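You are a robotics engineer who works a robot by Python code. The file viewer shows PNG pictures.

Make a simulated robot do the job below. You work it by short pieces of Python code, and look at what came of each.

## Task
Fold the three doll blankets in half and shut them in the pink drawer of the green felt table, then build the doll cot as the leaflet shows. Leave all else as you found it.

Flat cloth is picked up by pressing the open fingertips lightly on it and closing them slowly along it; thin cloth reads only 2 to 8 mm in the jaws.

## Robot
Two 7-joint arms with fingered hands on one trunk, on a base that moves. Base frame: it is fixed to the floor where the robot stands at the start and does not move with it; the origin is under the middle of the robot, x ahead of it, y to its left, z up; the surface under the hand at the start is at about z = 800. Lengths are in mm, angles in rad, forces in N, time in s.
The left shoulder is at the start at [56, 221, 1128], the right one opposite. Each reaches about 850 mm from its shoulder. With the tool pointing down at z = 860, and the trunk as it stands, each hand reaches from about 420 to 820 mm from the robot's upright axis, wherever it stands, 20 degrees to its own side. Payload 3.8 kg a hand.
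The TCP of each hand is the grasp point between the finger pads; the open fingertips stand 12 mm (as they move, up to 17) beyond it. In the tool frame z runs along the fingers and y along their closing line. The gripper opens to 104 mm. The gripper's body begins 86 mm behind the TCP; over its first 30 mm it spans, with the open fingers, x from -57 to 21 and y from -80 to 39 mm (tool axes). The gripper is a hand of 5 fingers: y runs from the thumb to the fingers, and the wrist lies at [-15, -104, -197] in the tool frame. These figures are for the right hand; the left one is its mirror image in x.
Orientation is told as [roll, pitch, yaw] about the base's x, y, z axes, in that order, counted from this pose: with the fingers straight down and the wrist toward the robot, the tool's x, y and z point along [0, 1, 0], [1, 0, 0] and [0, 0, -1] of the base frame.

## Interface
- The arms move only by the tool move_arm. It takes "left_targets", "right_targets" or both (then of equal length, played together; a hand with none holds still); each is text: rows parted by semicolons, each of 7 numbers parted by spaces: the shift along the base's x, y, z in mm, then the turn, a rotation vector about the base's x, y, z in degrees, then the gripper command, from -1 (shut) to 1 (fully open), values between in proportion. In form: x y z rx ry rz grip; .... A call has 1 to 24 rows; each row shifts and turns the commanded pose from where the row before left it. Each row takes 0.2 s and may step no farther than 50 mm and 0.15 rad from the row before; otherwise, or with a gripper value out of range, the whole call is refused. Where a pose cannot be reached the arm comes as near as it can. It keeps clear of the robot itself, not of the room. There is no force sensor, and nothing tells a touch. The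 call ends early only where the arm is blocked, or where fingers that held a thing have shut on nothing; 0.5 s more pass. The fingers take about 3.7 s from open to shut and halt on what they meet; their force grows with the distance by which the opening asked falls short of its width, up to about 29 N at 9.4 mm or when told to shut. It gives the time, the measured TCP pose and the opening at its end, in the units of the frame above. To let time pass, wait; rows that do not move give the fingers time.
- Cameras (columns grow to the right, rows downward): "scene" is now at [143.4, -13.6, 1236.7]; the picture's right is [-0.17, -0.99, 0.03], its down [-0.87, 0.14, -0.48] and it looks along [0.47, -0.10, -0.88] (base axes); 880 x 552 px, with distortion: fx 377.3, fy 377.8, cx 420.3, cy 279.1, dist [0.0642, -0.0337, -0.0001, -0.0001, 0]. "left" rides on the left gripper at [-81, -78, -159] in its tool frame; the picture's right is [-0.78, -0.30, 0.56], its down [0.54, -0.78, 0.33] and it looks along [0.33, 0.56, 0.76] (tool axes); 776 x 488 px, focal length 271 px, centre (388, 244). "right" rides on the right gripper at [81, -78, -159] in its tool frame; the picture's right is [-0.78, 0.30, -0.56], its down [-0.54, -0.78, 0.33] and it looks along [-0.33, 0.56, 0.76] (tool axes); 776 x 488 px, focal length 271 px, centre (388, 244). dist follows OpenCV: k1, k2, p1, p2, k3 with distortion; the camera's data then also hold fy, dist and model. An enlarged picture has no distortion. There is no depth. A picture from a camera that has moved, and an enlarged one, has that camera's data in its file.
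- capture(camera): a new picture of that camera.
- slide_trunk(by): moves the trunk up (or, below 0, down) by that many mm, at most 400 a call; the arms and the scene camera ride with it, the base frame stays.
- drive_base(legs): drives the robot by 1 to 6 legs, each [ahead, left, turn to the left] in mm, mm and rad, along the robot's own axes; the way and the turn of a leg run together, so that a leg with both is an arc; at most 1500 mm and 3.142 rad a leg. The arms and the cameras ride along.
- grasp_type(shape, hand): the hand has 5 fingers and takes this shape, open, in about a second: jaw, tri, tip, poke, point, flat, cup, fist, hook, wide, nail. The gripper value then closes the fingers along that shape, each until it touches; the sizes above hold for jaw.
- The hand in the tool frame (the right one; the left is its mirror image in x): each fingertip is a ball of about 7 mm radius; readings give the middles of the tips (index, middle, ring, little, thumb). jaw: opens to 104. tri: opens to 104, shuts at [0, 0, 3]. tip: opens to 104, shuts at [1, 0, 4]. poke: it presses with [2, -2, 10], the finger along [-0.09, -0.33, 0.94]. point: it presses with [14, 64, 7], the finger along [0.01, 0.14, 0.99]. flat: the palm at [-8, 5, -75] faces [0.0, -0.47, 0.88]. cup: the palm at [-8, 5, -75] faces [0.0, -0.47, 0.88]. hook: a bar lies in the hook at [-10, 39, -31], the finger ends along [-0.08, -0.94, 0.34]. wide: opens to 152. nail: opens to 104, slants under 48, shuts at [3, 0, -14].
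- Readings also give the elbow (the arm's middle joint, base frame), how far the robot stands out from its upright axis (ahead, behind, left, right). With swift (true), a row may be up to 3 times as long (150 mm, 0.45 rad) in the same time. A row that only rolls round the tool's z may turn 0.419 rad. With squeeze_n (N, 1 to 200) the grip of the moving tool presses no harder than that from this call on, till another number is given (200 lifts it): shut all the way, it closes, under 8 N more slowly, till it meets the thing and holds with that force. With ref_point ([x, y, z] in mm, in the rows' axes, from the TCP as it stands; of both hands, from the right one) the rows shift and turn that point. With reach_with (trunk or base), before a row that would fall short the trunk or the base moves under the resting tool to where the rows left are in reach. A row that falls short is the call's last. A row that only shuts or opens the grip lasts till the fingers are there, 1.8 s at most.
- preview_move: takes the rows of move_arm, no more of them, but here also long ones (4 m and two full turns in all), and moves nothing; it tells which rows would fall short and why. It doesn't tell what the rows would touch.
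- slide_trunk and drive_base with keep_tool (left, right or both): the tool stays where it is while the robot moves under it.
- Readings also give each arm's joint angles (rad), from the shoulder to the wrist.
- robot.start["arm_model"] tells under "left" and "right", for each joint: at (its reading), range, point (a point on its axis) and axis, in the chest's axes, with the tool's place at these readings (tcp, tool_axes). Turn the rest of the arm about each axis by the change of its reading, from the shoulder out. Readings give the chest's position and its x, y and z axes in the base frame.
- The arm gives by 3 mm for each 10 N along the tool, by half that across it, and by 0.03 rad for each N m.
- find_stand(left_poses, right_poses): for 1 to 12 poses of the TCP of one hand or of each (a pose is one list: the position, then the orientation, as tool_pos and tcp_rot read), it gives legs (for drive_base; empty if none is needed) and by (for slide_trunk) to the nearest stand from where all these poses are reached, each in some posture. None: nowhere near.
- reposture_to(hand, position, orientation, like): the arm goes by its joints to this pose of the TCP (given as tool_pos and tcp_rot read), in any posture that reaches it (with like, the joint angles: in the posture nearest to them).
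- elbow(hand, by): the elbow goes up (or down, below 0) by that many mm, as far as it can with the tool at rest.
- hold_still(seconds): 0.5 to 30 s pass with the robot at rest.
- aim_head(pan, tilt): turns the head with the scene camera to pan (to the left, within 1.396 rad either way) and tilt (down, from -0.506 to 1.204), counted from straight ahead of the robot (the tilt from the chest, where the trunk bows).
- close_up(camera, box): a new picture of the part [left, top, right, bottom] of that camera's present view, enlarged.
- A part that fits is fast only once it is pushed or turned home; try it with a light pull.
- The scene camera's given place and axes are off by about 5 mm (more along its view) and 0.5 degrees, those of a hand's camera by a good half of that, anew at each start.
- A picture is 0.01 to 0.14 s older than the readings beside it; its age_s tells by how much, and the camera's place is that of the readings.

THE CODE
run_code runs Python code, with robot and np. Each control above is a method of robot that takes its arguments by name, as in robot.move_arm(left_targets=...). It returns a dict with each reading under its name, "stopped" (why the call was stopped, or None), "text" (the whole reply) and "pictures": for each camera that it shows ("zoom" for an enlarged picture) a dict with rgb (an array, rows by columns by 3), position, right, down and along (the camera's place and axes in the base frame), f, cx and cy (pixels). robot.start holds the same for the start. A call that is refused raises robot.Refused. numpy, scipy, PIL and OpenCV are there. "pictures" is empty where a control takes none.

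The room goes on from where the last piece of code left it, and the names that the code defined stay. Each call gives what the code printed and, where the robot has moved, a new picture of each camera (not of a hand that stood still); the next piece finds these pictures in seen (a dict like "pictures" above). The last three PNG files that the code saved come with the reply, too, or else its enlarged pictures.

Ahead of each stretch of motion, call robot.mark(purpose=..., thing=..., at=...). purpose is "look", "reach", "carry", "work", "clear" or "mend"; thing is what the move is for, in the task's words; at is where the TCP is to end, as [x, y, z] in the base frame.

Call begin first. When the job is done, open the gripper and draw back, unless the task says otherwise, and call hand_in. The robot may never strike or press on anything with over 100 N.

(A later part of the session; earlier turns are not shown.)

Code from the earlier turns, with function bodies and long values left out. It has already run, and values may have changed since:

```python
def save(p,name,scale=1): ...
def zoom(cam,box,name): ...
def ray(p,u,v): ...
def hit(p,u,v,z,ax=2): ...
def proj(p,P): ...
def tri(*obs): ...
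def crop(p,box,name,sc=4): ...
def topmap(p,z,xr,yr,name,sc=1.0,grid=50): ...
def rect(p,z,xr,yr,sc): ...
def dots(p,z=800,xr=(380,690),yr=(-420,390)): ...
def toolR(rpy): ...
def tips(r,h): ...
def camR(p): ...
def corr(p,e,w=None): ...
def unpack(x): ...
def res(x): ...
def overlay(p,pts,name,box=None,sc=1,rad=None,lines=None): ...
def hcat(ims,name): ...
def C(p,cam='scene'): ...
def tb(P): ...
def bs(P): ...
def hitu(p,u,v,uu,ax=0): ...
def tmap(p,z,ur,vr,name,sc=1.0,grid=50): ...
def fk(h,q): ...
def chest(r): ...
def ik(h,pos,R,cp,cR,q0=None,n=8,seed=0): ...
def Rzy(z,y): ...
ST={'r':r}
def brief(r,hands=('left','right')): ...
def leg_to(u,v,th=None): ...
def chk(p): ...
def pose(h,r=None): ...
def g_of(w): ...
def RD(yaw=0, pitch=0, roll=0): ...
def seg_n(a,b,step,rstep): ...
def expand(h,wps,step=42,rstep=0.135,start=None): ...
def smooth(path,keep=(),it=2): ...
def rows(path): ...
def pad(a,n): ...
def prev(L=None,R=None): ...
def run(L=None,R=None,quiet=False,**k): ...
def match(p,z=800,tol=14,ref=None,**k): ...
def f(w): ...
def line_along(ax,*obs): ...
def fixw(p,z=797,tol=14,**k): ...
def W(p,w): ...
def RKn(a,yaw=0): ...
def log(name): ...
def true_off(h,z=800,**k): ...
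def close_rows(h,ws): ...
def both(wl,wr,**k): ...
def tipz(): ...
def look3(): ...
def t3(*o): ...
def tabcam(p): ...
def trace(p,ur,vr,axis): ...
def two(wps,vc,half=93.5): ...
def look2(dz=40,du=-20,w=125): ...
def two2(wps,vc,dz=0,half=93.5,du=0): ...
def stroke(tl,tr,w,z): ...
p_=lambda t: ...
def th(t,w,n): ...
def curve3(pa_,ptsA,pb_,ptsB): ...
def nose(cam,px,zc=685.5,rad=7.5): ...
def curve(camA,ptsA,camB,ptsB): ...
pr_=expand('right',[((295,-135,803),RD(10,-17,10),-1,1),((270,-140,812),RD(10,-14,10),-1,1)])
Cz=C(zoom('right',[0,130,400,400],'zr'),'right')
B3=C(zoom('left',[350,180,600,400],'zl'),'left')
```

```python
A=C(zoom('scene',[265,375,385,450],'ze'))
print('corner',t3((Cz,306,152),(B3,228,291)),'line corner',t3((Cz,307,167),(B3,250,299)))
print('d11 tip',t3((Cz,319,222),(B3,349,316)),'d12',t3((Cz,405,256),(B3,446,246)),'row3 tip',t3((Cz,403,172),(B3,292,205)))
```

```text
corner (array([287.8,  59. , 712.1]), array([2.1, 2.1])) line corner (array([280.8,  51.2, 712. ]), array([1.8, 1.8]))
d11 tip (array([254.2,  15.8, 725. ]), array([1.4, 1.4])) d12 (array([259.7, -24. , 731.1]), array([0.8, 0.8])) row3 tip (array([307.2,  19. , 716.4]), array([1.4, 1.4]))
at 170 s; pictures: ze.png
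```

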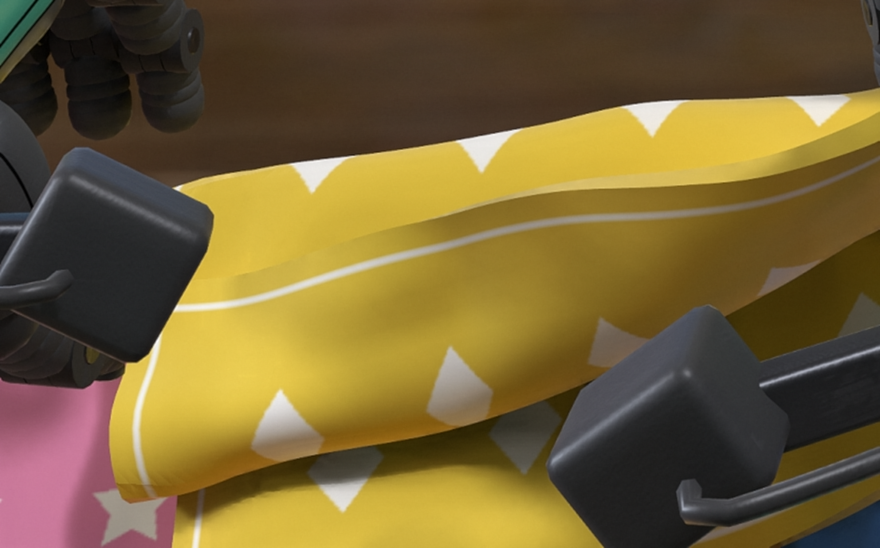

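```python
print(t3((A,281,389),(B3,349,316),(Cz,319,222)),t3((A,450,346),(B3,446,246),(Cz,405,256)),t3((A,313,192),(B3,292,205),(Cz,403,172)))
LB=[(250,299),(275,287),(300,268),(340,238),(380,207),(420,177),(460,149),(520,112),(600,72),(680,27)]
LA=[(178,308),(220,305),(260,298),(320,279),(380,261),(440,247),(500,231),(560,219),(640,216),(720,209),(800,189)]
for x in curve(A,LA[:9],B3,LB): print('AB',x)
LC=[(307,167),(330,181),(360,191),(400,202),(440,216),(480,231),(520,254),(560,280),(600,296),(670,304)]
for x in curve(A,LA[:9],Cz,LC): print('AC',x)
```

```text
(array([253.9,  15.1, 725.3]), array([1.1, 1.6, 1.5])) (array([259.8, -24.2, 730.5]), array([0.6, 1. , 0.8])) (array([306.2,  17.8, 717.6]), array([1.4, 1.7, 1.5]))
AB (array([298.3,  57.8, 674.4]), np.float64(0.0))
AB (array([297.6,  46.7, 676.5]), np.float64(0.0))
AB (array([302.9,  39.4, 668.1]), np.float64(0.0))
AB (array([294.3,  17.4, 695.1]), np.float64(0.1))
AB (array([290.8,  -0.6, 710.3]), np.float64(0.0))
AB (array([292.9, -15. , 711.7]), np.float64(0.0))
AB (array([290.5, -31.6, 723.3]), np.float64(0.0))
AB (array([289.7, -46.9, 729.6]), np.float64(0.0))
AB (array([311.4, -59. , 686.3]), np.float64(0.0))
AC (array([287. ,  50.1, 698.2]), np.float64(0.0))
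AC (array([281. ,  35.9, 711.4]), np.float64(0.0))
AC (array([276. ,  22.8, 724.2]), np.float64(0.0))
AC (array([276.3,   7.3, 731.9]), np.float64(0.0))
AC (array([275.3,  -8.5, 741.5]), np.float64(0.1))
AC (array([273.7, -24. , 750.5]), np.float64(0.0))
AC (array([274.4, -38.4, 755.5]), np.float64(0.0))
AC (array([274.7, -52.4, 759.1]), np.float64(0.0))
AC (array([269.6, -72.2, 769. ]), np.float64(0.1))
at 170 s; pictures: none, as the robot has not moved
```

```python
RLp=RD(-2,20,-14);c6=np.array([276,8,737.5])
robot.mark(purpose='mend',thing='yellow doll blanket',at=bs(c6).tolist())
pl_=expand('left',[((277,33,770),RD(-1,3,-9),g_of(36),1),((278,22,765),RD(-1,9,-11),g_of(32),1),((279,12,757),RD(-2,15,-13),None,1),((278,8,746),RLp,None,1),(c6,None,None,1)])
q=prev(L=pl_)
if 'every row is in reach' in q['text']:
    r=run(L=pl_);print(tb(tips(r,'left')).round(1))
    Cz=C(zoom('right',[100,130,330,330],'zr'),'right')
    B3=C(zoom('left',[330,220,500,380],'zl'),'left')
```

```text
every row is in reach
left fingertips at the last pose, as now bent (base frame): [[298.0, -33.0, 726.0], [299.0, -16.0, 722.0], [301.0, 0.0, 722.0], [308.0, 17.0, 729.0], [248.0, -20.0, 744.0]]
t 171.6 stopped None base [-154.2, -141.2, -0.112] tb [-137.8 -157.2]
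left uvz [275.6   8.1 737.7] rot [-0.243, 0.347, -0.143] w 32.5 q [0.312, 0.75, -0.693, 1.766, 0.714, -1.107, 0.724] elb [ -29.  248. 1004.]
  err left [-0.4  0.1  0.2] [ 0.1 -0.1  0.1]
[[296.    1.6 727.2]
 [295.3  17.3 723.8]
 [296.6  33.3 723.5]
 [301.7  50.6 730.1]
 [251.8   8.3 743.4]]
at 172 s; pictures: scene, left, zr.png, zl.png
```

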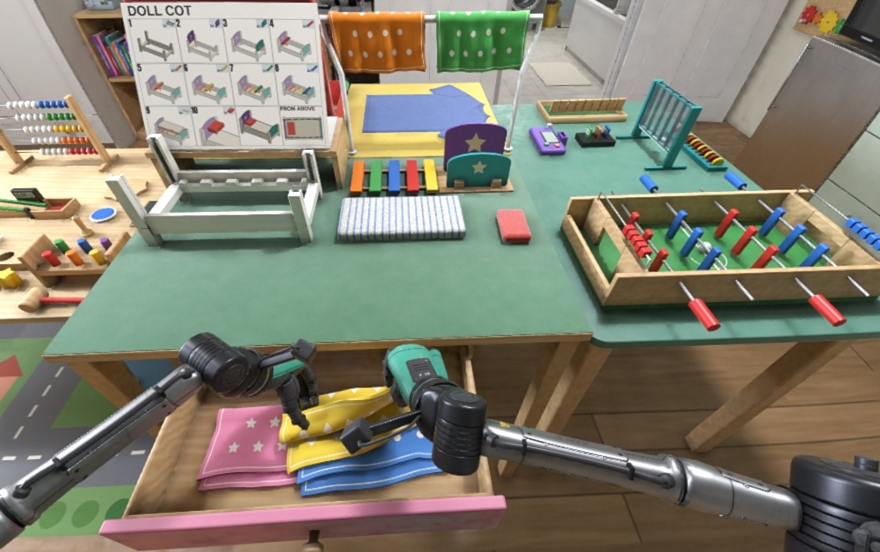

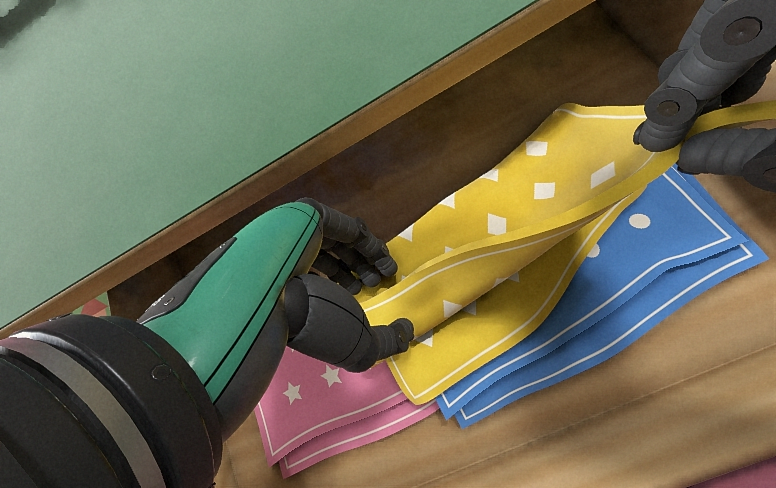

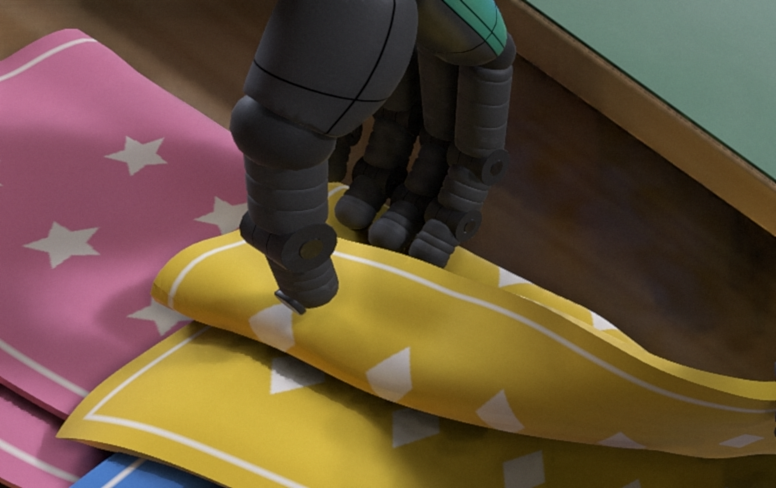

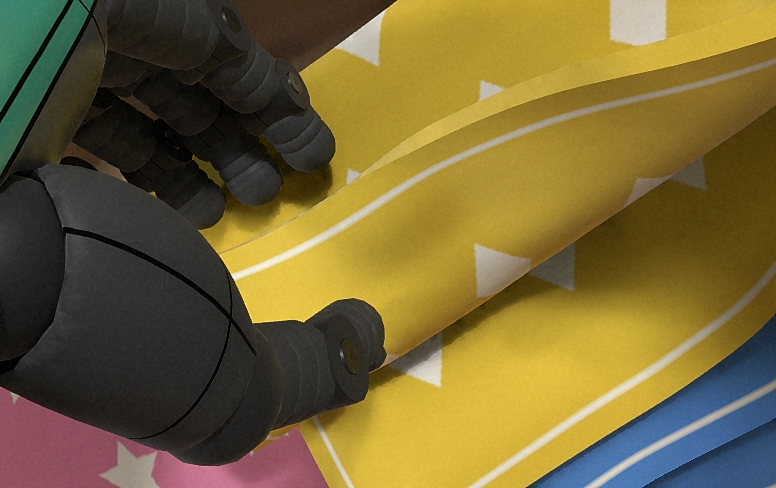

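```python
pl_=expand('left',[(c6+[-3,0,-2.5],None,g_of(26),1),(c6+[-6,0,-4],None,g_of(20),1),(c6+[-8,0,-5],None,g_of(14),1),(None,None,-1,1),(None,None,-1,1)],start=(c6,RLp))
r=run(L=pl_,squeeze_n=7);print(r['left_fingertips'],r['right_gripper_width'])
Cz=C(zoom('right',[120,150,300,310],'zr'),'right')
B3=C(zoom('left',[340,230,480,370],'zl'),'left')
```

```text
t 173.4 stopped None base [-154.2, -141.2, -0.112] tb [-137.8 -157.2]
left uvz [268.    7.7 733.3] rot [-0.243, 0.344, -0.141] w 12.6 q [0.288, 0.761, -0.695, 1.784, 0.698, -1.091, 0.737] elb [ -35.  250. 1004.]
  err left [-0.  -0.3  0.8] [ 0.1 -0.3  0.2]
[[-5.7, 8.3, 3.5], [10.9, 11.9, 3.9], [27.1, 9.5, 0.0], [42.5, 10.9, -12.2], [-1.3, -6.3, 0.6]] 8.4
at 173 s; pictures: scene, left, zr.png, zl.png
```

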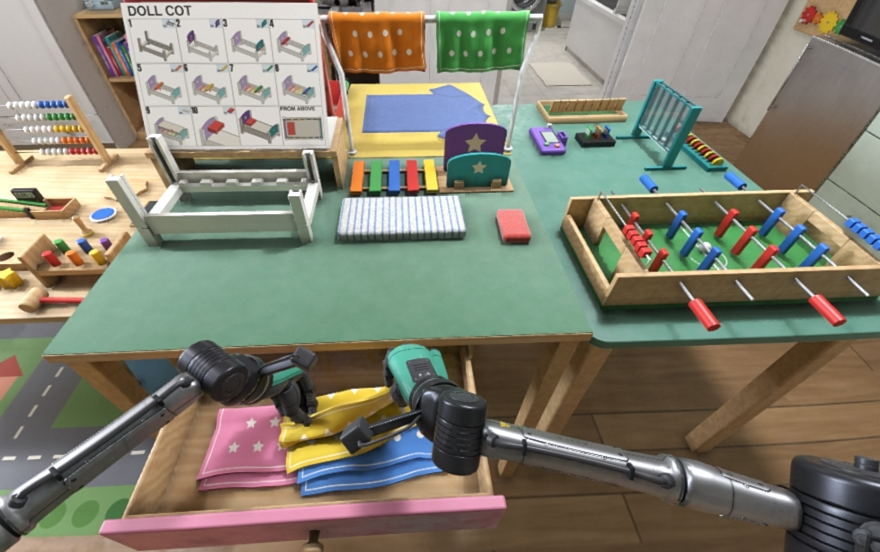

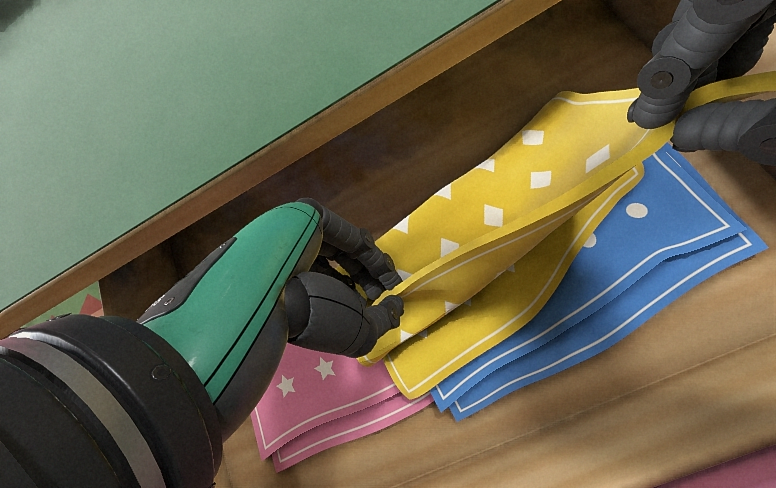

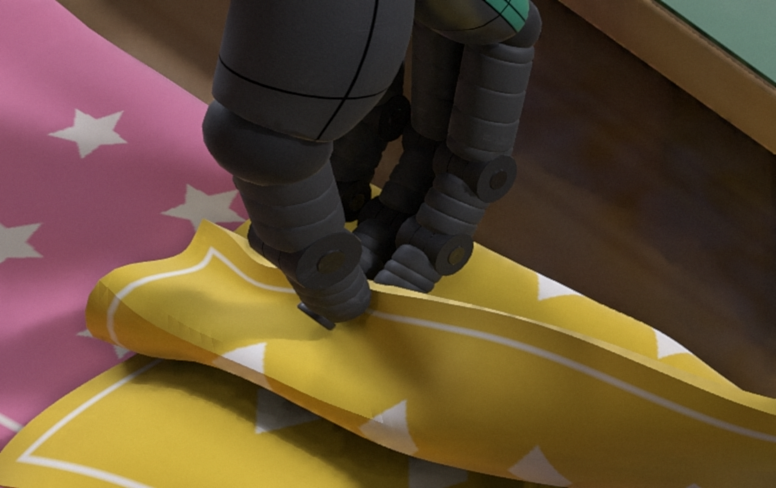

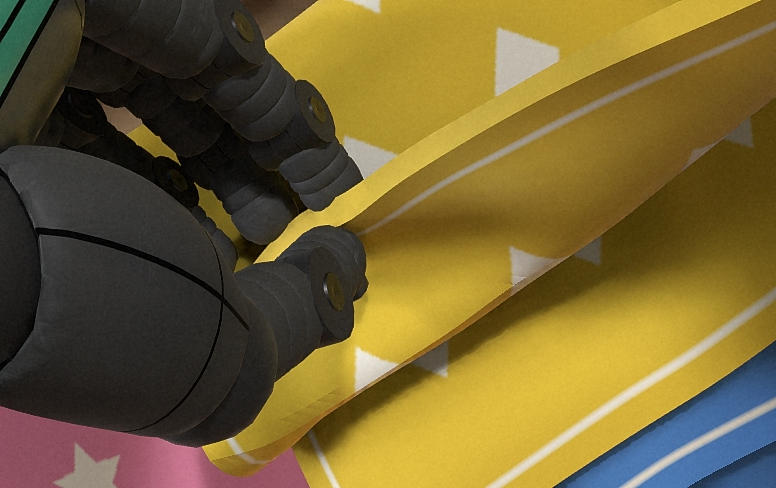

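```python
robot.mark(purpose='mend',thing='yellow doll blanket',at=bs([205,-150,962]).tolist())
def RLx(p): return RD(-9,p,-11)
def RRx(p): return RD(9,p,10)
wl=[((270,13,760),RD(-4,17,-13),-1,1),((272,18,795),RD(-6,14,-12),-1,1),((272,18,830),RLx(13),-1,1),((266,17,865),RLx(14),-1,1),((255,16,900),RLx(17),-1,1),((238,15,932),RLx(20),-1,1),((218,15,955),RLx(23),-1,1),((205,15,962),RLx(25),-1,1)]
wr=[((272,-141,816),RD(10,-11,10),-1,1),((275,-143,826),RD(10,-6,10),-1,1),((276,-146,845),RRx(0),-1,1),((272,-147,872),RRx(6),-1,1),((260,-148,903),RRx(12),-1,1),((242,-149,934),RRx(17),-1,1),((220,-149,956),RRx(21),-1,1),((205,-149,962),RRx(23),-1,1)]
pl_=expand('left',wl);pr_=expand('right',wr)
print([round(np.linalg.norm(a[0]-b[0])) for a,b in zip(pl_,pr_)])
lay=[((200,948),23),((225,942),20),((255,924),14),((290,892),7),((322,858),0),((342,825),-7),((335,800),-9),((305,790),-9),((272,775),-9),((245,750),-9),((228,724),-9)]
pl2=expand('left',[((u,15,z),RLx(p+2),-1,1) for (u,z),p in lay],start=pl_[-1][:2]);pr2=expand('right',[((u,-149,z),RRx(p),-1,1) for (u,z),p in lay],start=pr_[-1][:2])
q=prev(L=pl_+pl2[1:],R=pr_+pr2[1:])
```

```text
[167, 164, 164, 165, 164, 164, 164, 164, 164]
every row is in reach
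left fingertips at the last pose, as now bent (base frame): [[235.0, -19.0, 723.0], [243.0, -4.0, 720.0], [243.0, 13.0, 719.0], [250.0, 30.0, 728.0], [221.0, -8.0, 722.0]]
right fingertips at the last pose, as now bent (base frame): [[219.0, -166.0, 723.0], [221.0, -183.0, 720.0], [219.0, -200.0, 719.0], [220.0, -217.0, 729.0], [206.0, -172.0, 722.0]]
at 173 s; pictures: scene
```

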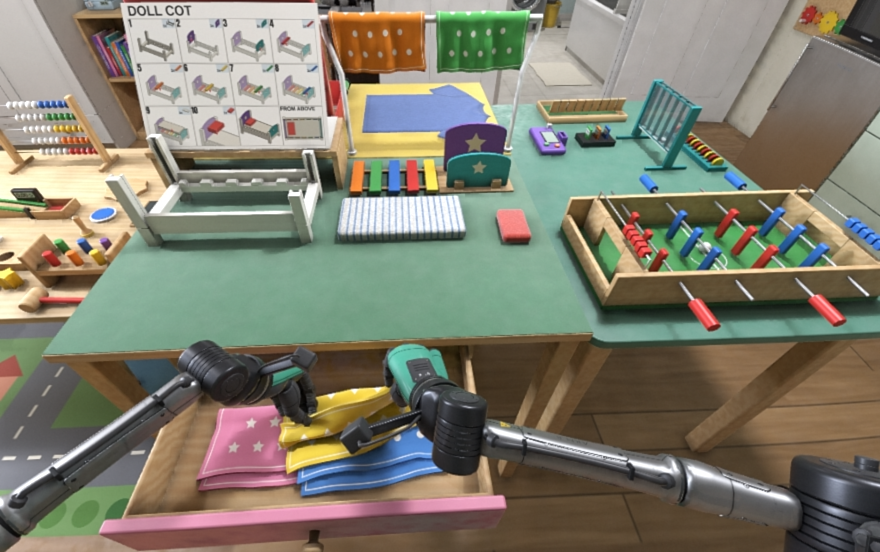

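```python
def RLx(p): return RD(-9,p,-(11+0.2*max(p,0)))
def RRx(p): return RD(9,p,10+0.2*max(p,0))
wl=[((270,13,760),RD(-4,17,-14),-1,1),((272,18,795),RD(-6,14,-14),-1,1),((272,18,830),RLx(13),-1,1),((266,17,865),RLx(14),-1,1),((255,16,900),RLx(17),-1,1),((238,15,932),RLx(20),-1,1),((218,15,955),RLx(23),-1,1),((205,15,962),RLx(25),-1,1)]
wr=[((272,-141,816),RD(10,-11,10),-1,1),((275,-143,826),RD(10,-6,10),-1,1),((276,-146,845),RRx(0),-1,1),((272,-147,872),RRx(6),-1,1),((260,-148,903),RRx(12),-1,1),((242,-149,934),RRx(17),-1,1),((220,-149,956),RRx(21),-1,1),((205,-149,962),RRx(23),-1,1)]
pl_=expand('left',wl);pr_=expand('right',wr)
q=prev(L=pl_,R=pr_)
if 'every row is in reach' in q['text']:
    r=run(L=pl_,R=pr_)
    A=C(zoom('scene',[200,330,520,540],'ze'))
```

```text
every row is in reach
left fingertips at the last pose, as now bent (base frame): [[210.0, -16.0, 956.0], [215.0, -1.0, 951.0], [216.0, 16.0, 951.0], [226.0, 33.0, 956.0], [199.0, -6.0, 964.0]]
right fingertips at the last pose, as now bent (base frame): [[195.0, -164.0, 957.0], [194.0, -180.0, 953.0], [191.0, -197.0, 952.0], [198.0, -215.0, 959.0], [183.0, -169.0, 963.0]]
t 175.7 stopped None base [-154.2, -141.2, -0.112] tb [-137.8 -157.2]
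left uvz [204.5  14.8 961.5] rot [-0.275, 0.435, -0.267] w 2.4 q [0.447, 1.051, -0.426, 2.302, 1.216, -1.569, 0.867] elb [ -24.  309. 1083.]
right uvz [ 205.5 -149.4  961.7] rot [0.256, 0.407, 0.047] w 8.4 q [0.892, 0.531, -0.997, 2.169, 0.927, -1.716, 1.269] elb [  99. -506. 1050.]
  err left [-0.5 -0.2 -0.5] [ 0.2 -0.1 -0.1]
  err right [ 0.5 -0.4 -0.3] [ 0.   0.3 -0.1]
at 176 s; pictures: scene, right, left, ze.png
```

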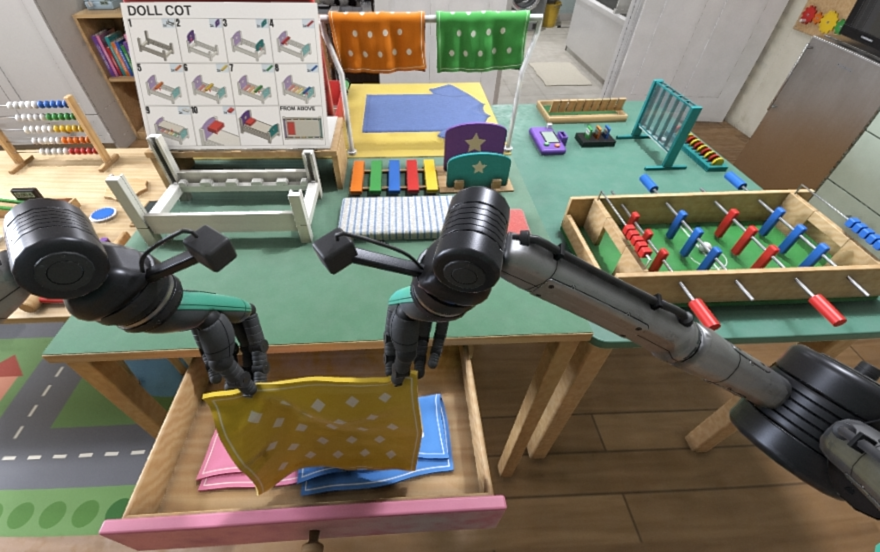

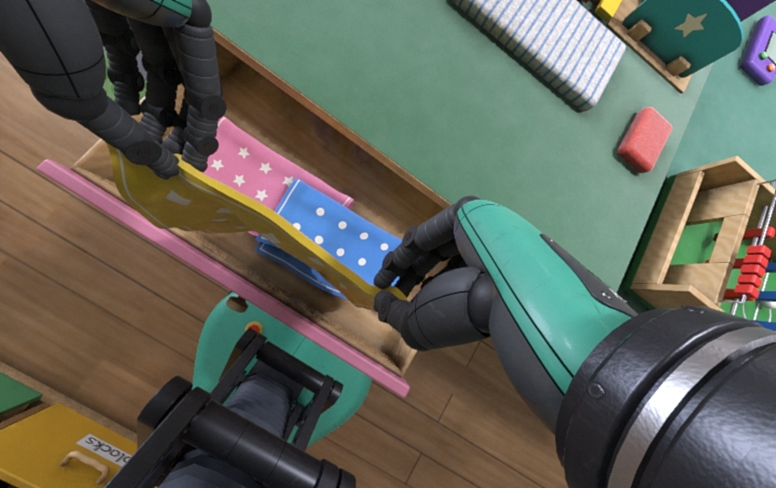

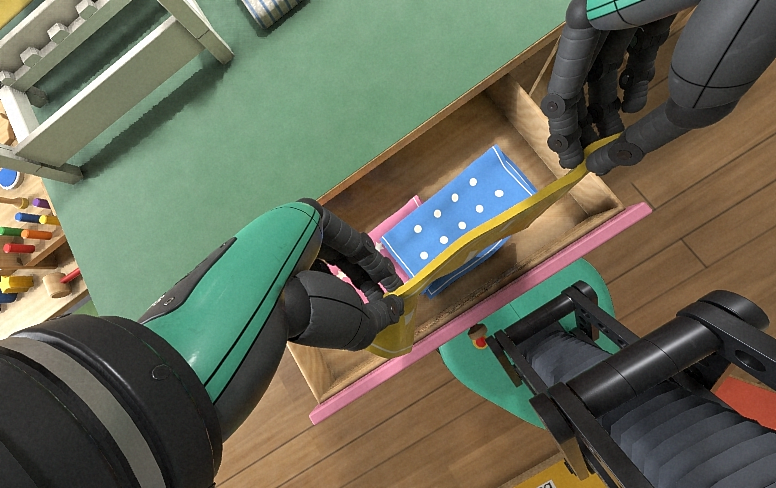

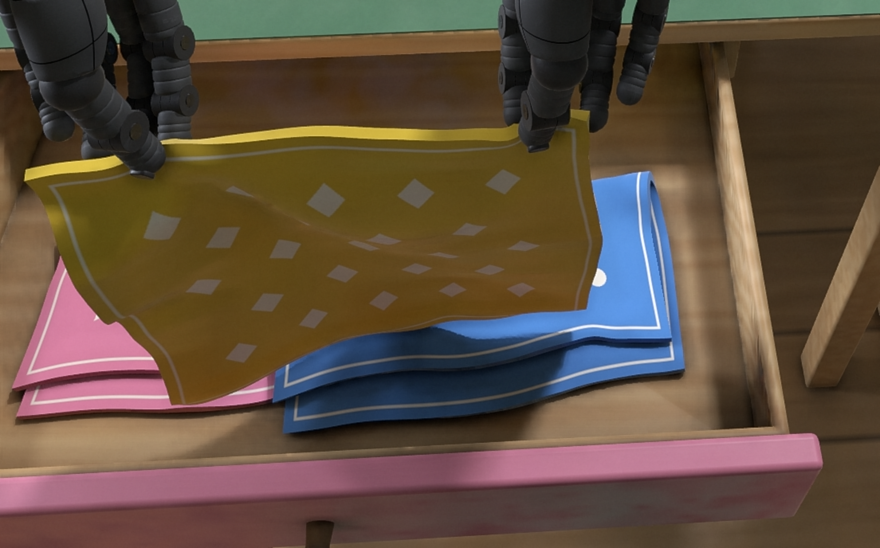

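```python
for z in(710,720,730):
    print(z,[tb(hit(A,*px,z)).round().tolist()[:2] for px in[(172,405),(250,378),(330,338),(430,326),(500,318),(585,308)]])
cl=C(seen['left'],'left');cr=C(seen['right'],'right')
print('blue corners',[tb(hit(A,*px,692)).round().tolist()[:2] for px in[(273,402),(670,337),(652,173)]],[tb(hit(A,*px,686)).round().tolist()[:2] for px in[(284,433),(684,372)]])
B3=C(zoom('left',[350,130,650,380],'zl'),'left');Cz=C(zoom('right',[90,100,420,330],'zr'),'right')
```

```text
710 [[176.0, 72.0], [189.0, 29.0], [210.0, -16.0], [214.0, -77.0], [216.0, -120.0], [220.0, -173.0]]
720 [[173.0, 68.0], [186.0, 26.0], [206.0, -18.0], [210.0, -78.0], [213.0, -121.0], [216.0, -173.0]]
730 [[170.0, 65.0], [182.0, 23.0], [202.0, -20.0], [206.0, -80.0], [209.0, -122.0], [212.0, -173.0]]
blue corners [[180.0, 18.0], [206.0, -227.0], [319.0, -226.0]] [[165.0, 10.0], [187.0, -234.0]]
at 179 s; pictures: zl.png, zr.png
```

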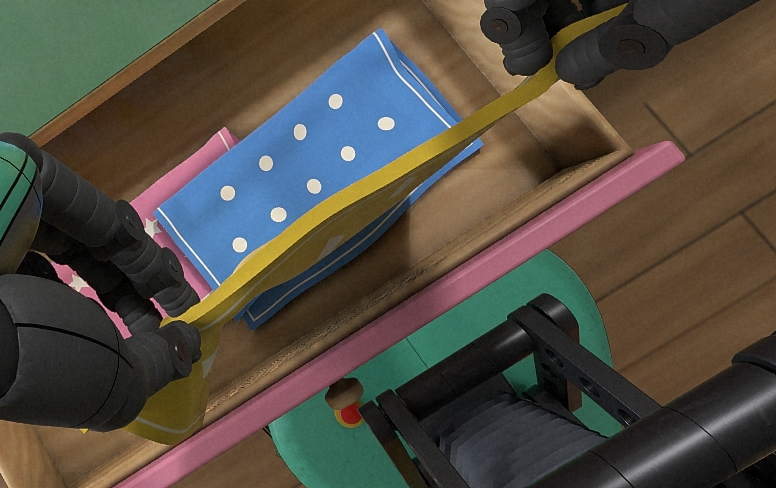

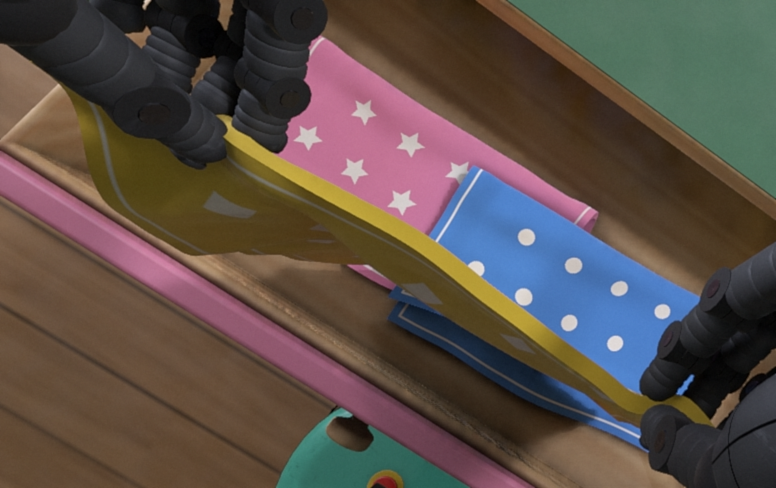

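```python
robot.mark(purpose='work',thing='yellow doll blanket',at=bs([347,-149,812]).tolist())
lay=[((208,950),22),((228,940),19),((257,921),14),((290,890),8),((320,858),2),((340,830),-4),((347,812),-8)]
pl2=expand('left',[((u,15,z),RLx(p+2),-1,1) for (u,z),p in lay]);pr2=expand('right',[((u,-149,z),RRx(p),-1,1) for (u,z),p in lay])
r=run(L=pl2,R=pr2)
A=C(zoom('scene',[230,320,500,500],'ze'))
```

```text
t 180.9 stopped None base [-154.2, -141.2, -0.112] tb [-137.8 -157.2]
left uvz [347.9  14.9 812. ] rot [-0.194, -0.103, -0.269] w 2.1 q [0.271, 0.829, -0.599, 1.901, 0.536, -0.817, 0.642] elb [ -40.  266. 1018.]
right uvz [ 346.6 -149.2  812.4] rot [0.175, -0.14, 0.047] w 8.4 q [0.726, 0.529, -1.218, 1.789, 0.161, -1.018, 1.199] elb [  63. -503. 1014.]
  err left [ 0.9 -0.1  0. ] [-0.1  0.1 -0.1]
  err right [-0.4 -0.2  0.4] [ 0. -0. -0.]
at 181 s; pictures: scene, right, left, ze.png
```

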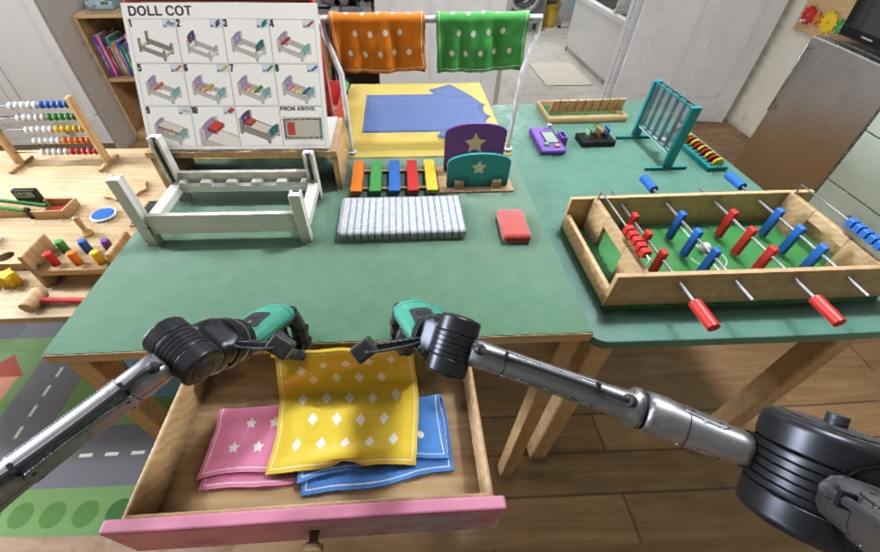

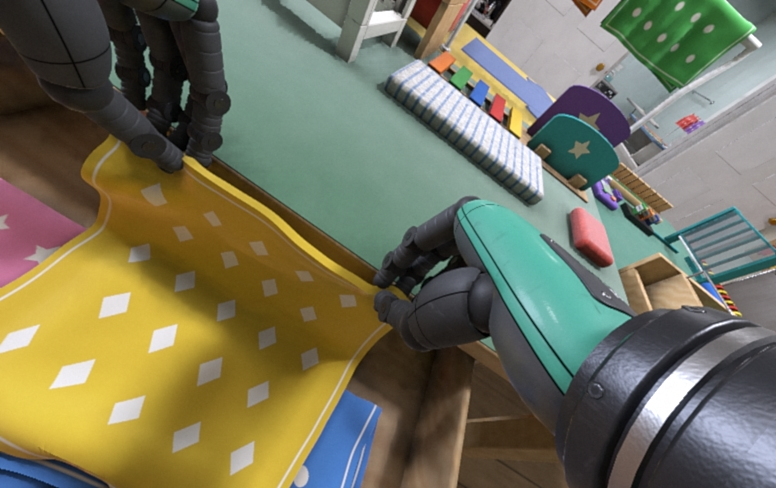

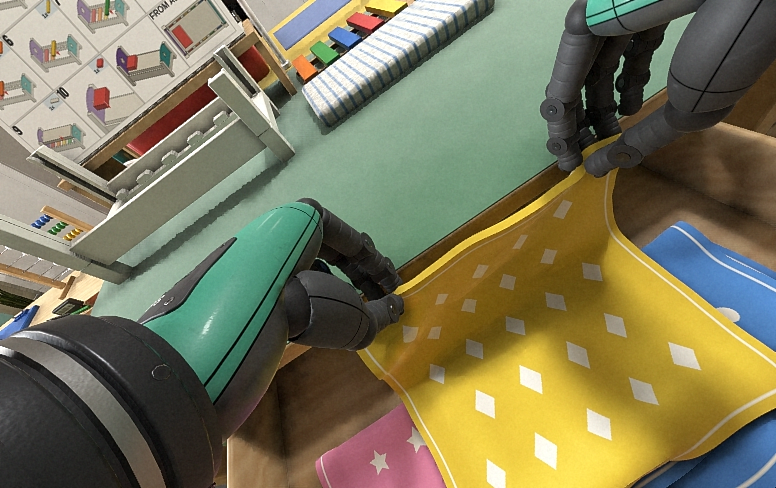

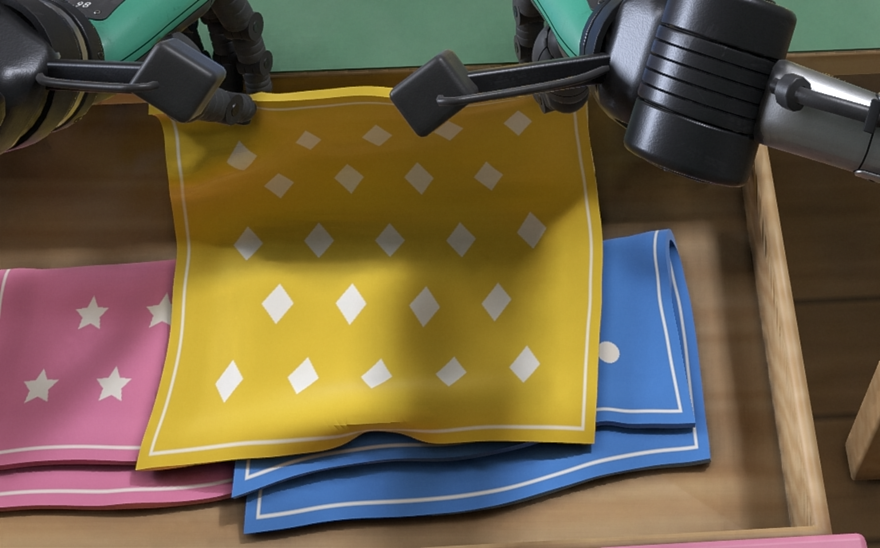

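```python
robot.mark(purpose='work',thing='yellow doll blanket',at=bs([358,-149,812]).tolist())
lay=[((366,828),-8),((386,843),-8),((386,843),-8),((372,826),-8),((358,812),-9)]
pl2=expand('left',[((u,15,z),RLx(p+2),-1,1) for (u,z),p in lay]);pr2=expand('right',[((u,-149,z),RRx(p),-1,1) for (u,z),p in lay])
r=run(L=pl2,R=pr2)
A=C(zoom('scene',[230,320,500,500],'ze'))
```

```text
t 182.7 stopped None base [-154.2, -141.2, -0.112] tb [-137.8 -157.2]
left uvz [357.2  14.9 812.5] rot [-0.192, -0.122, -0.26] w 2.1 q [0.297, 0.824, -0.62, 1.878, 0.518, -0.798, 0.66] elb [ -35.  265. 1018.]
right uvz [ 357.7 -148.1  812.5] rot [0.176, -0.161, 0.047] w 8.4 q [0.738, 0.518, -1.22, 1.756, 0.148, -0.986, 1.203] elb [  67. -501. 1014.]
  err left [-0.8 -0.1  0.5] [0.  0.  0.4]
  err right [-0.3  0.9  0.5] [ 0.1 -0.2 -0. ]
at 183 s; pictures: scene, right, left, ze.png
```

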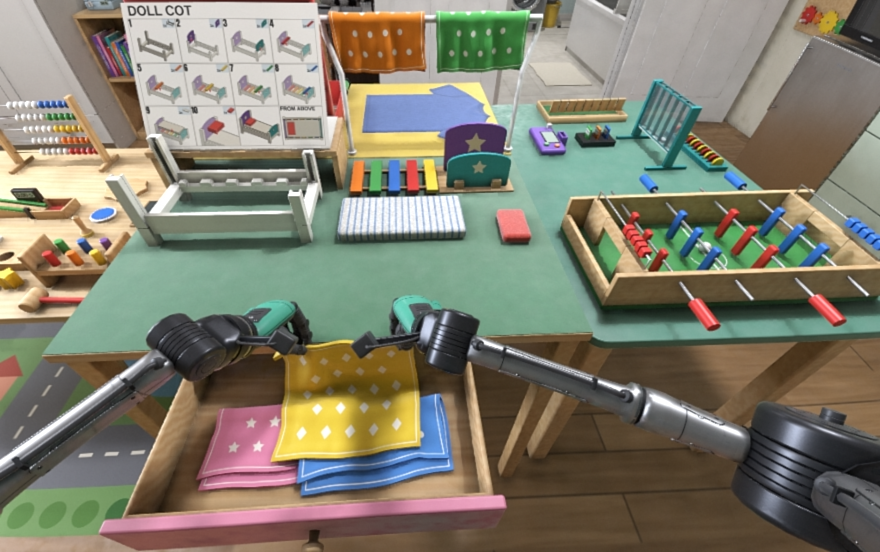

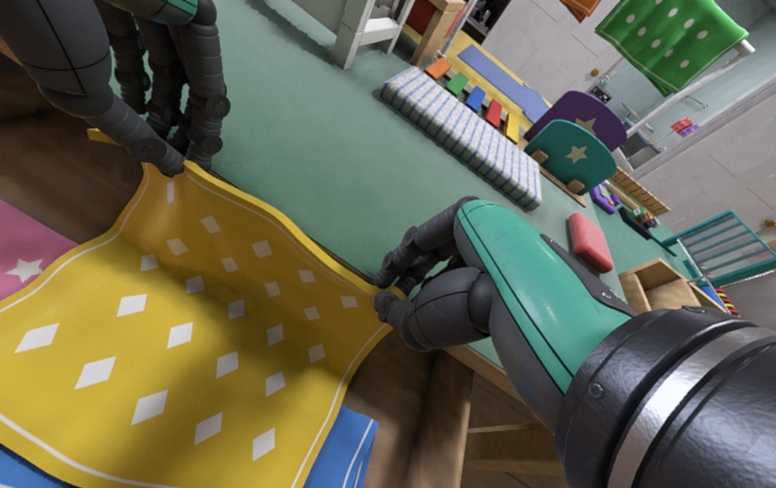

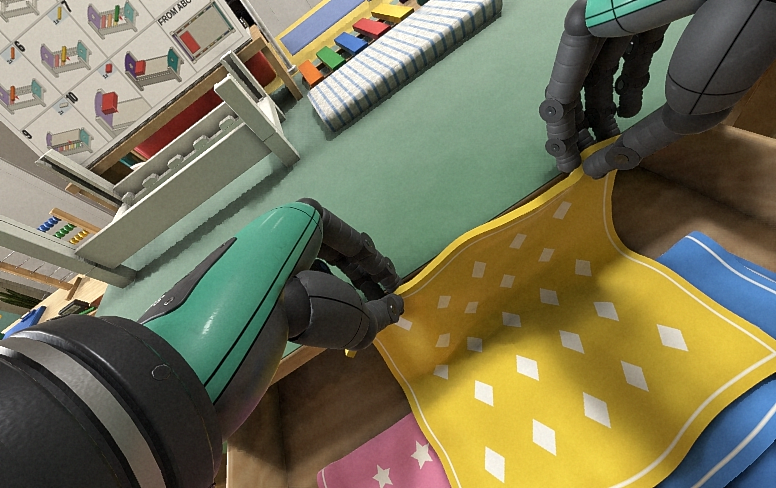

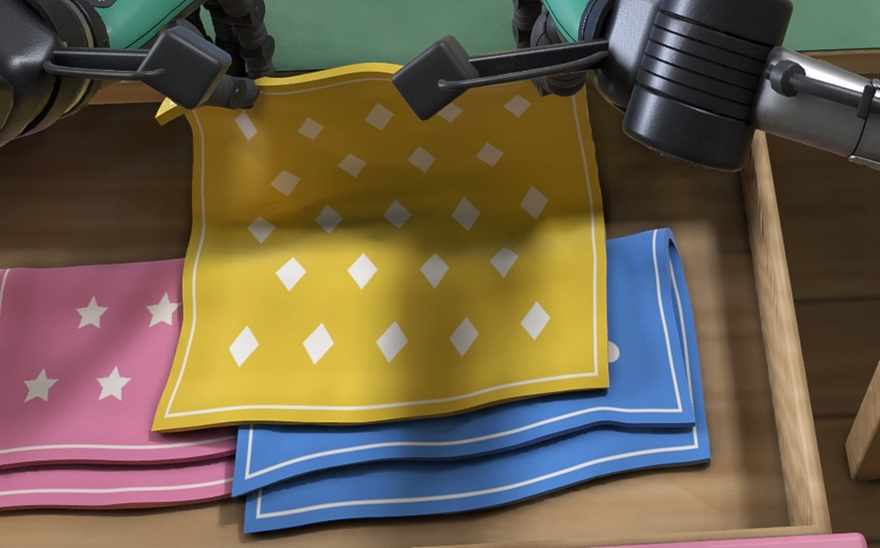

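```python
HB=[tb(hit(A,*px,z)).round(1) for px,z in[((152,431),696),((250,423),700),((400,419),700),((560,392),700),((608,386),700)]];print(HB)
robot.mark(purpose='work',thing='yellow doll blanket',at=bs([250,-152,724]).tolist())
lay=[((345,803),-10),((322,795),-10),((295,781),-10),((272,761),-10),((260,743),-10)]
pl2=expand('left',[((u-2,13,z),RLx(p+2),-1,1) for (u,z),p in lay]);pr2=expand('right',[((u+1,-152,z),RRx(p),-1,1) for (u,z),p in lay])
r=run(L=pl2,R=pr2)
A=C(zoom('scene',[230,340,500,520],'ze'))
```

```text
[array([214.4,  65.5, 696. ]), array([214.5,  12.5, 700. ]), array([212.5, -68. , 700. ]), array([ 222.4, -154.5,  700. ]), array([ 224.4, -181. ,  700. ])]
t 184.2 stopped None base [-154.2, -141.2, -0.112] tb [-137.8 -157.2]
left uvz [257.6  12.8 742.4] rot [-0.19, -0.14, -0.271] w 2.1 q [-0.098, 0.855, -0.548, 1.991, 0.185, -0.609, 0.829] elb [-116.  272. 1014.]
right uvz [ 260.8 -152.1  742.8] rot [0.173, -0.173, 0.047] w 8.4 q [0.496, 0.585, -1.3, 1.862, -0.194, -0.969, 1.4] elb [   8. -517.  985.]
  err left [-0.4 -0.2 -0.6] [ 0.1 -0.  -0.2]
  err right [-0.2 -0.1 -0.2] [-0.1  0.1 -0. ]
at 184 s; pictures: scene, right, left, ze.png
```

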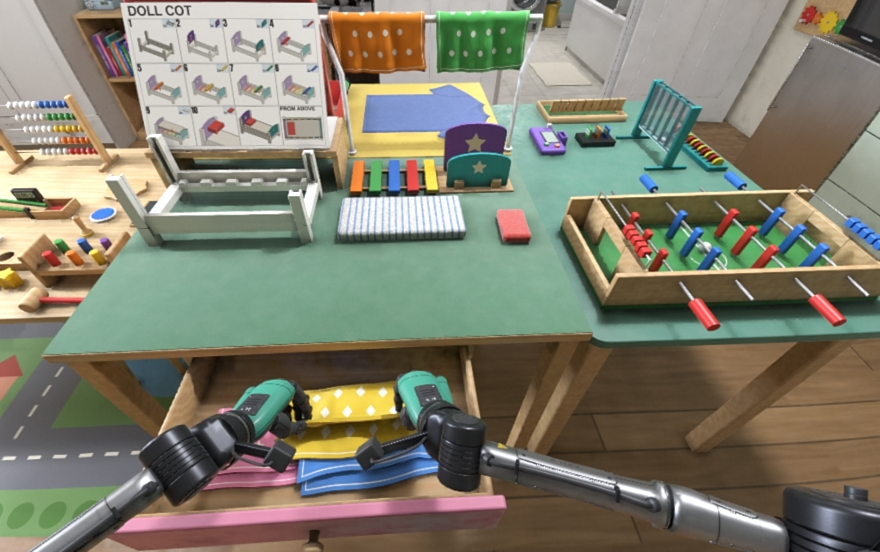

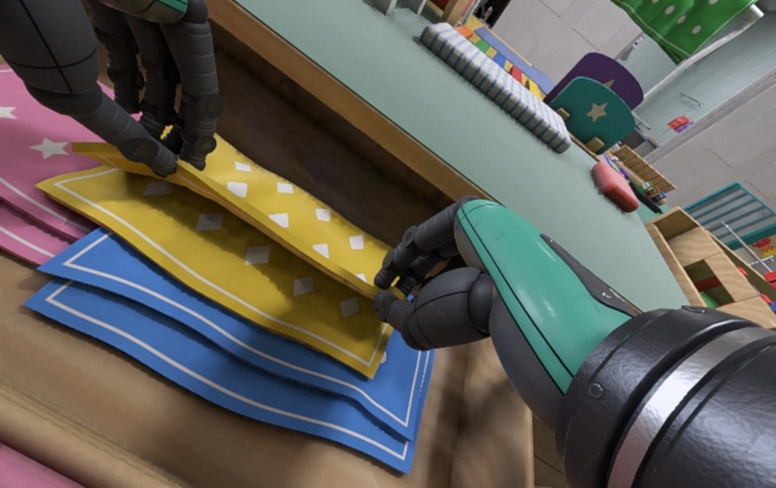

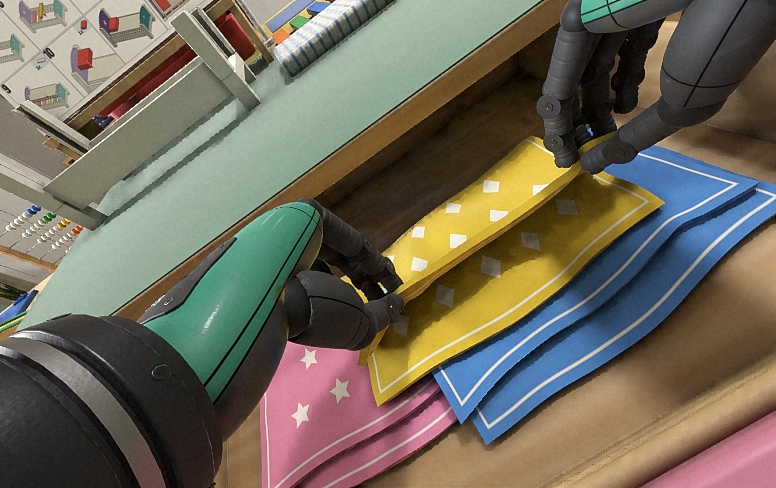

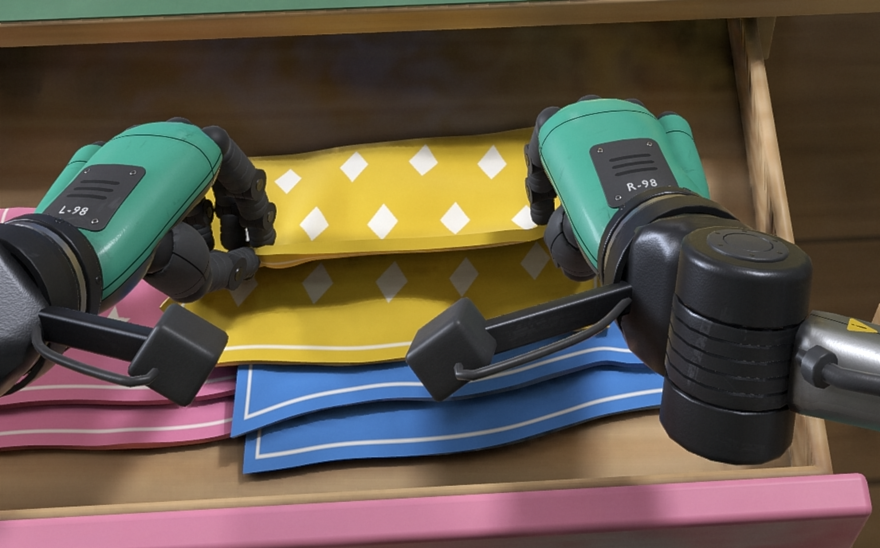

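```python
r=both([((243,13,732),None,-1,1),((230,13,723),None,-1,1)],[((249,-152,732),None,-1,1),((237,-152,723),None,-1,1)])
robot.mark(purpose='clear',thing='yellow doll blanket',at=bs([235,-160,790]).tolist())
r=both([(None,None,g_of(42),1),((226,13,730),None,None,1),((226,22,765),None,None,1),((230,45,805),None,None,1)],[(None,None,g_of(42),1),((233,-152,730),None,None,1),((233,-160,765),None,None,1),((236,-180,805),None,None,1)],squeeze_n=200)
A=C(zoom('scene',[230,340,500,520],'ze'))
```

```text
t 185.2 stopped None base [-154.2, -141.2, -0.112] tb [-137.8 -157.2]
left uvz [230.6  13.  722.7] rot [-0.19, -0.138, -0.271] w 2.1 q [-0.206, 0.834, -0.52, 1.995, 0.091, -0.557, 0.86] elb [-137.  269. 1012.]
right uvz [ 238.  -152.4  722.4] rot [0.173, -0.171, 0.047] w 8.4 q [0.431, 0.585, -1.316, 1.85, -0.284, -0.951, 1.445] elb [  -8. -517.  978.]
  err left [ 0.6 -0.  -0.3] [0.  0.1 0. ]
  err right [ 1.  -0.4 -0.6] [-0.   0.1 -0. ]
t 187.7 stopped None base [-154.2, -141.2, -0.112] tb [-137.8 -157.2]
left uvz [230.3  44.9 805.4] rot [-0.19, -0.14, -0.269] w 42.0 q [-0.305, 1.1, -0.34, 2.236, 0.262, -0.628, 0.939] elb [-132.  319. 1077.]
right uvz [ 235.4 -179.6  805.4] rot [0.173, -0.171, 0.047] w 40.9 q [0.506, 0.749, -1.278, 2.147, -0.117, -1.096, 1.37] elb [  -0. -557. 1011.]
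  err left [ 0.3 -0.1  0.4] [-0.  -0.1  0.1]
  err right [-0.6  0.4  0.4] [0. 0. 0.]
at 188 s; pictures: scene, right, left, ze.png
```

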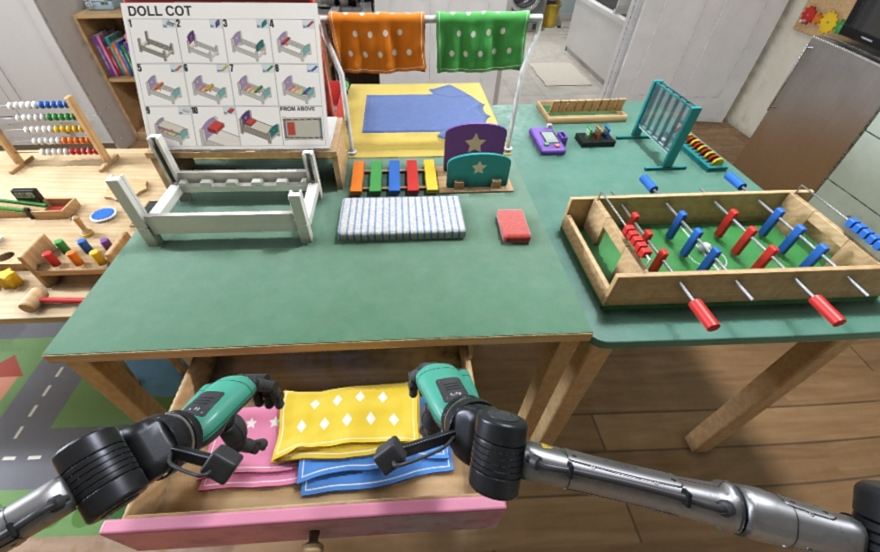

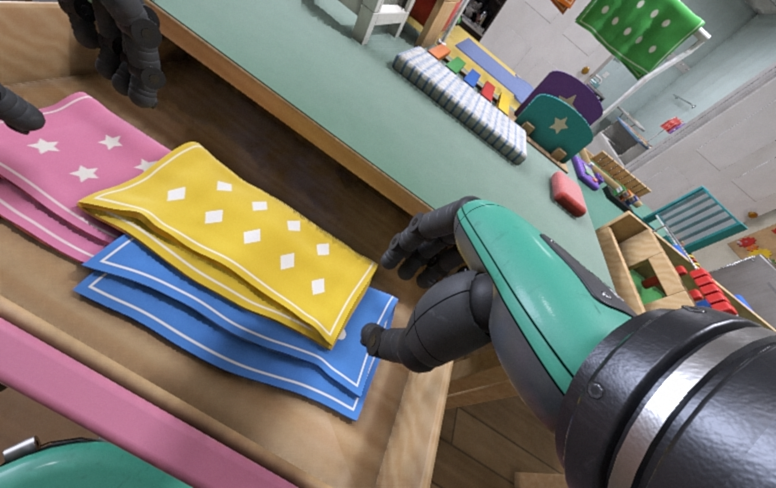

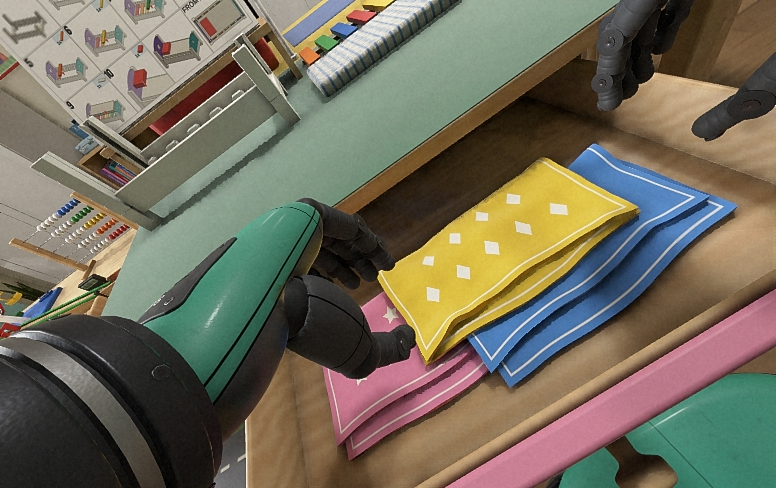

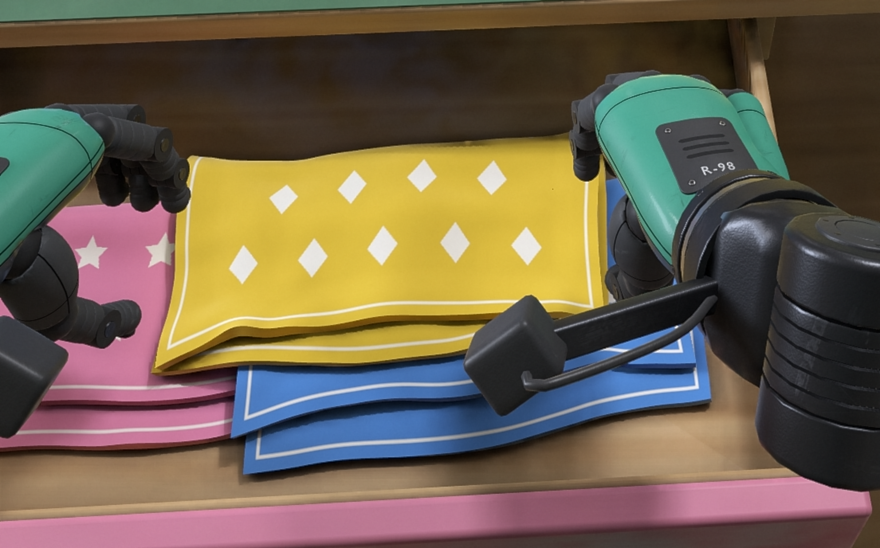

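```python
log('yellow done')
zoom('scene',[115,0,335,150],'leaf')
F1=C(zoom('scene',[95,125,335,255],'F1'))
P1=C(zoom('scene',[325,115,545,250],'P1'))
```

```text
at 188 s; pictures: leaf.png, F1.png, P1.png
```

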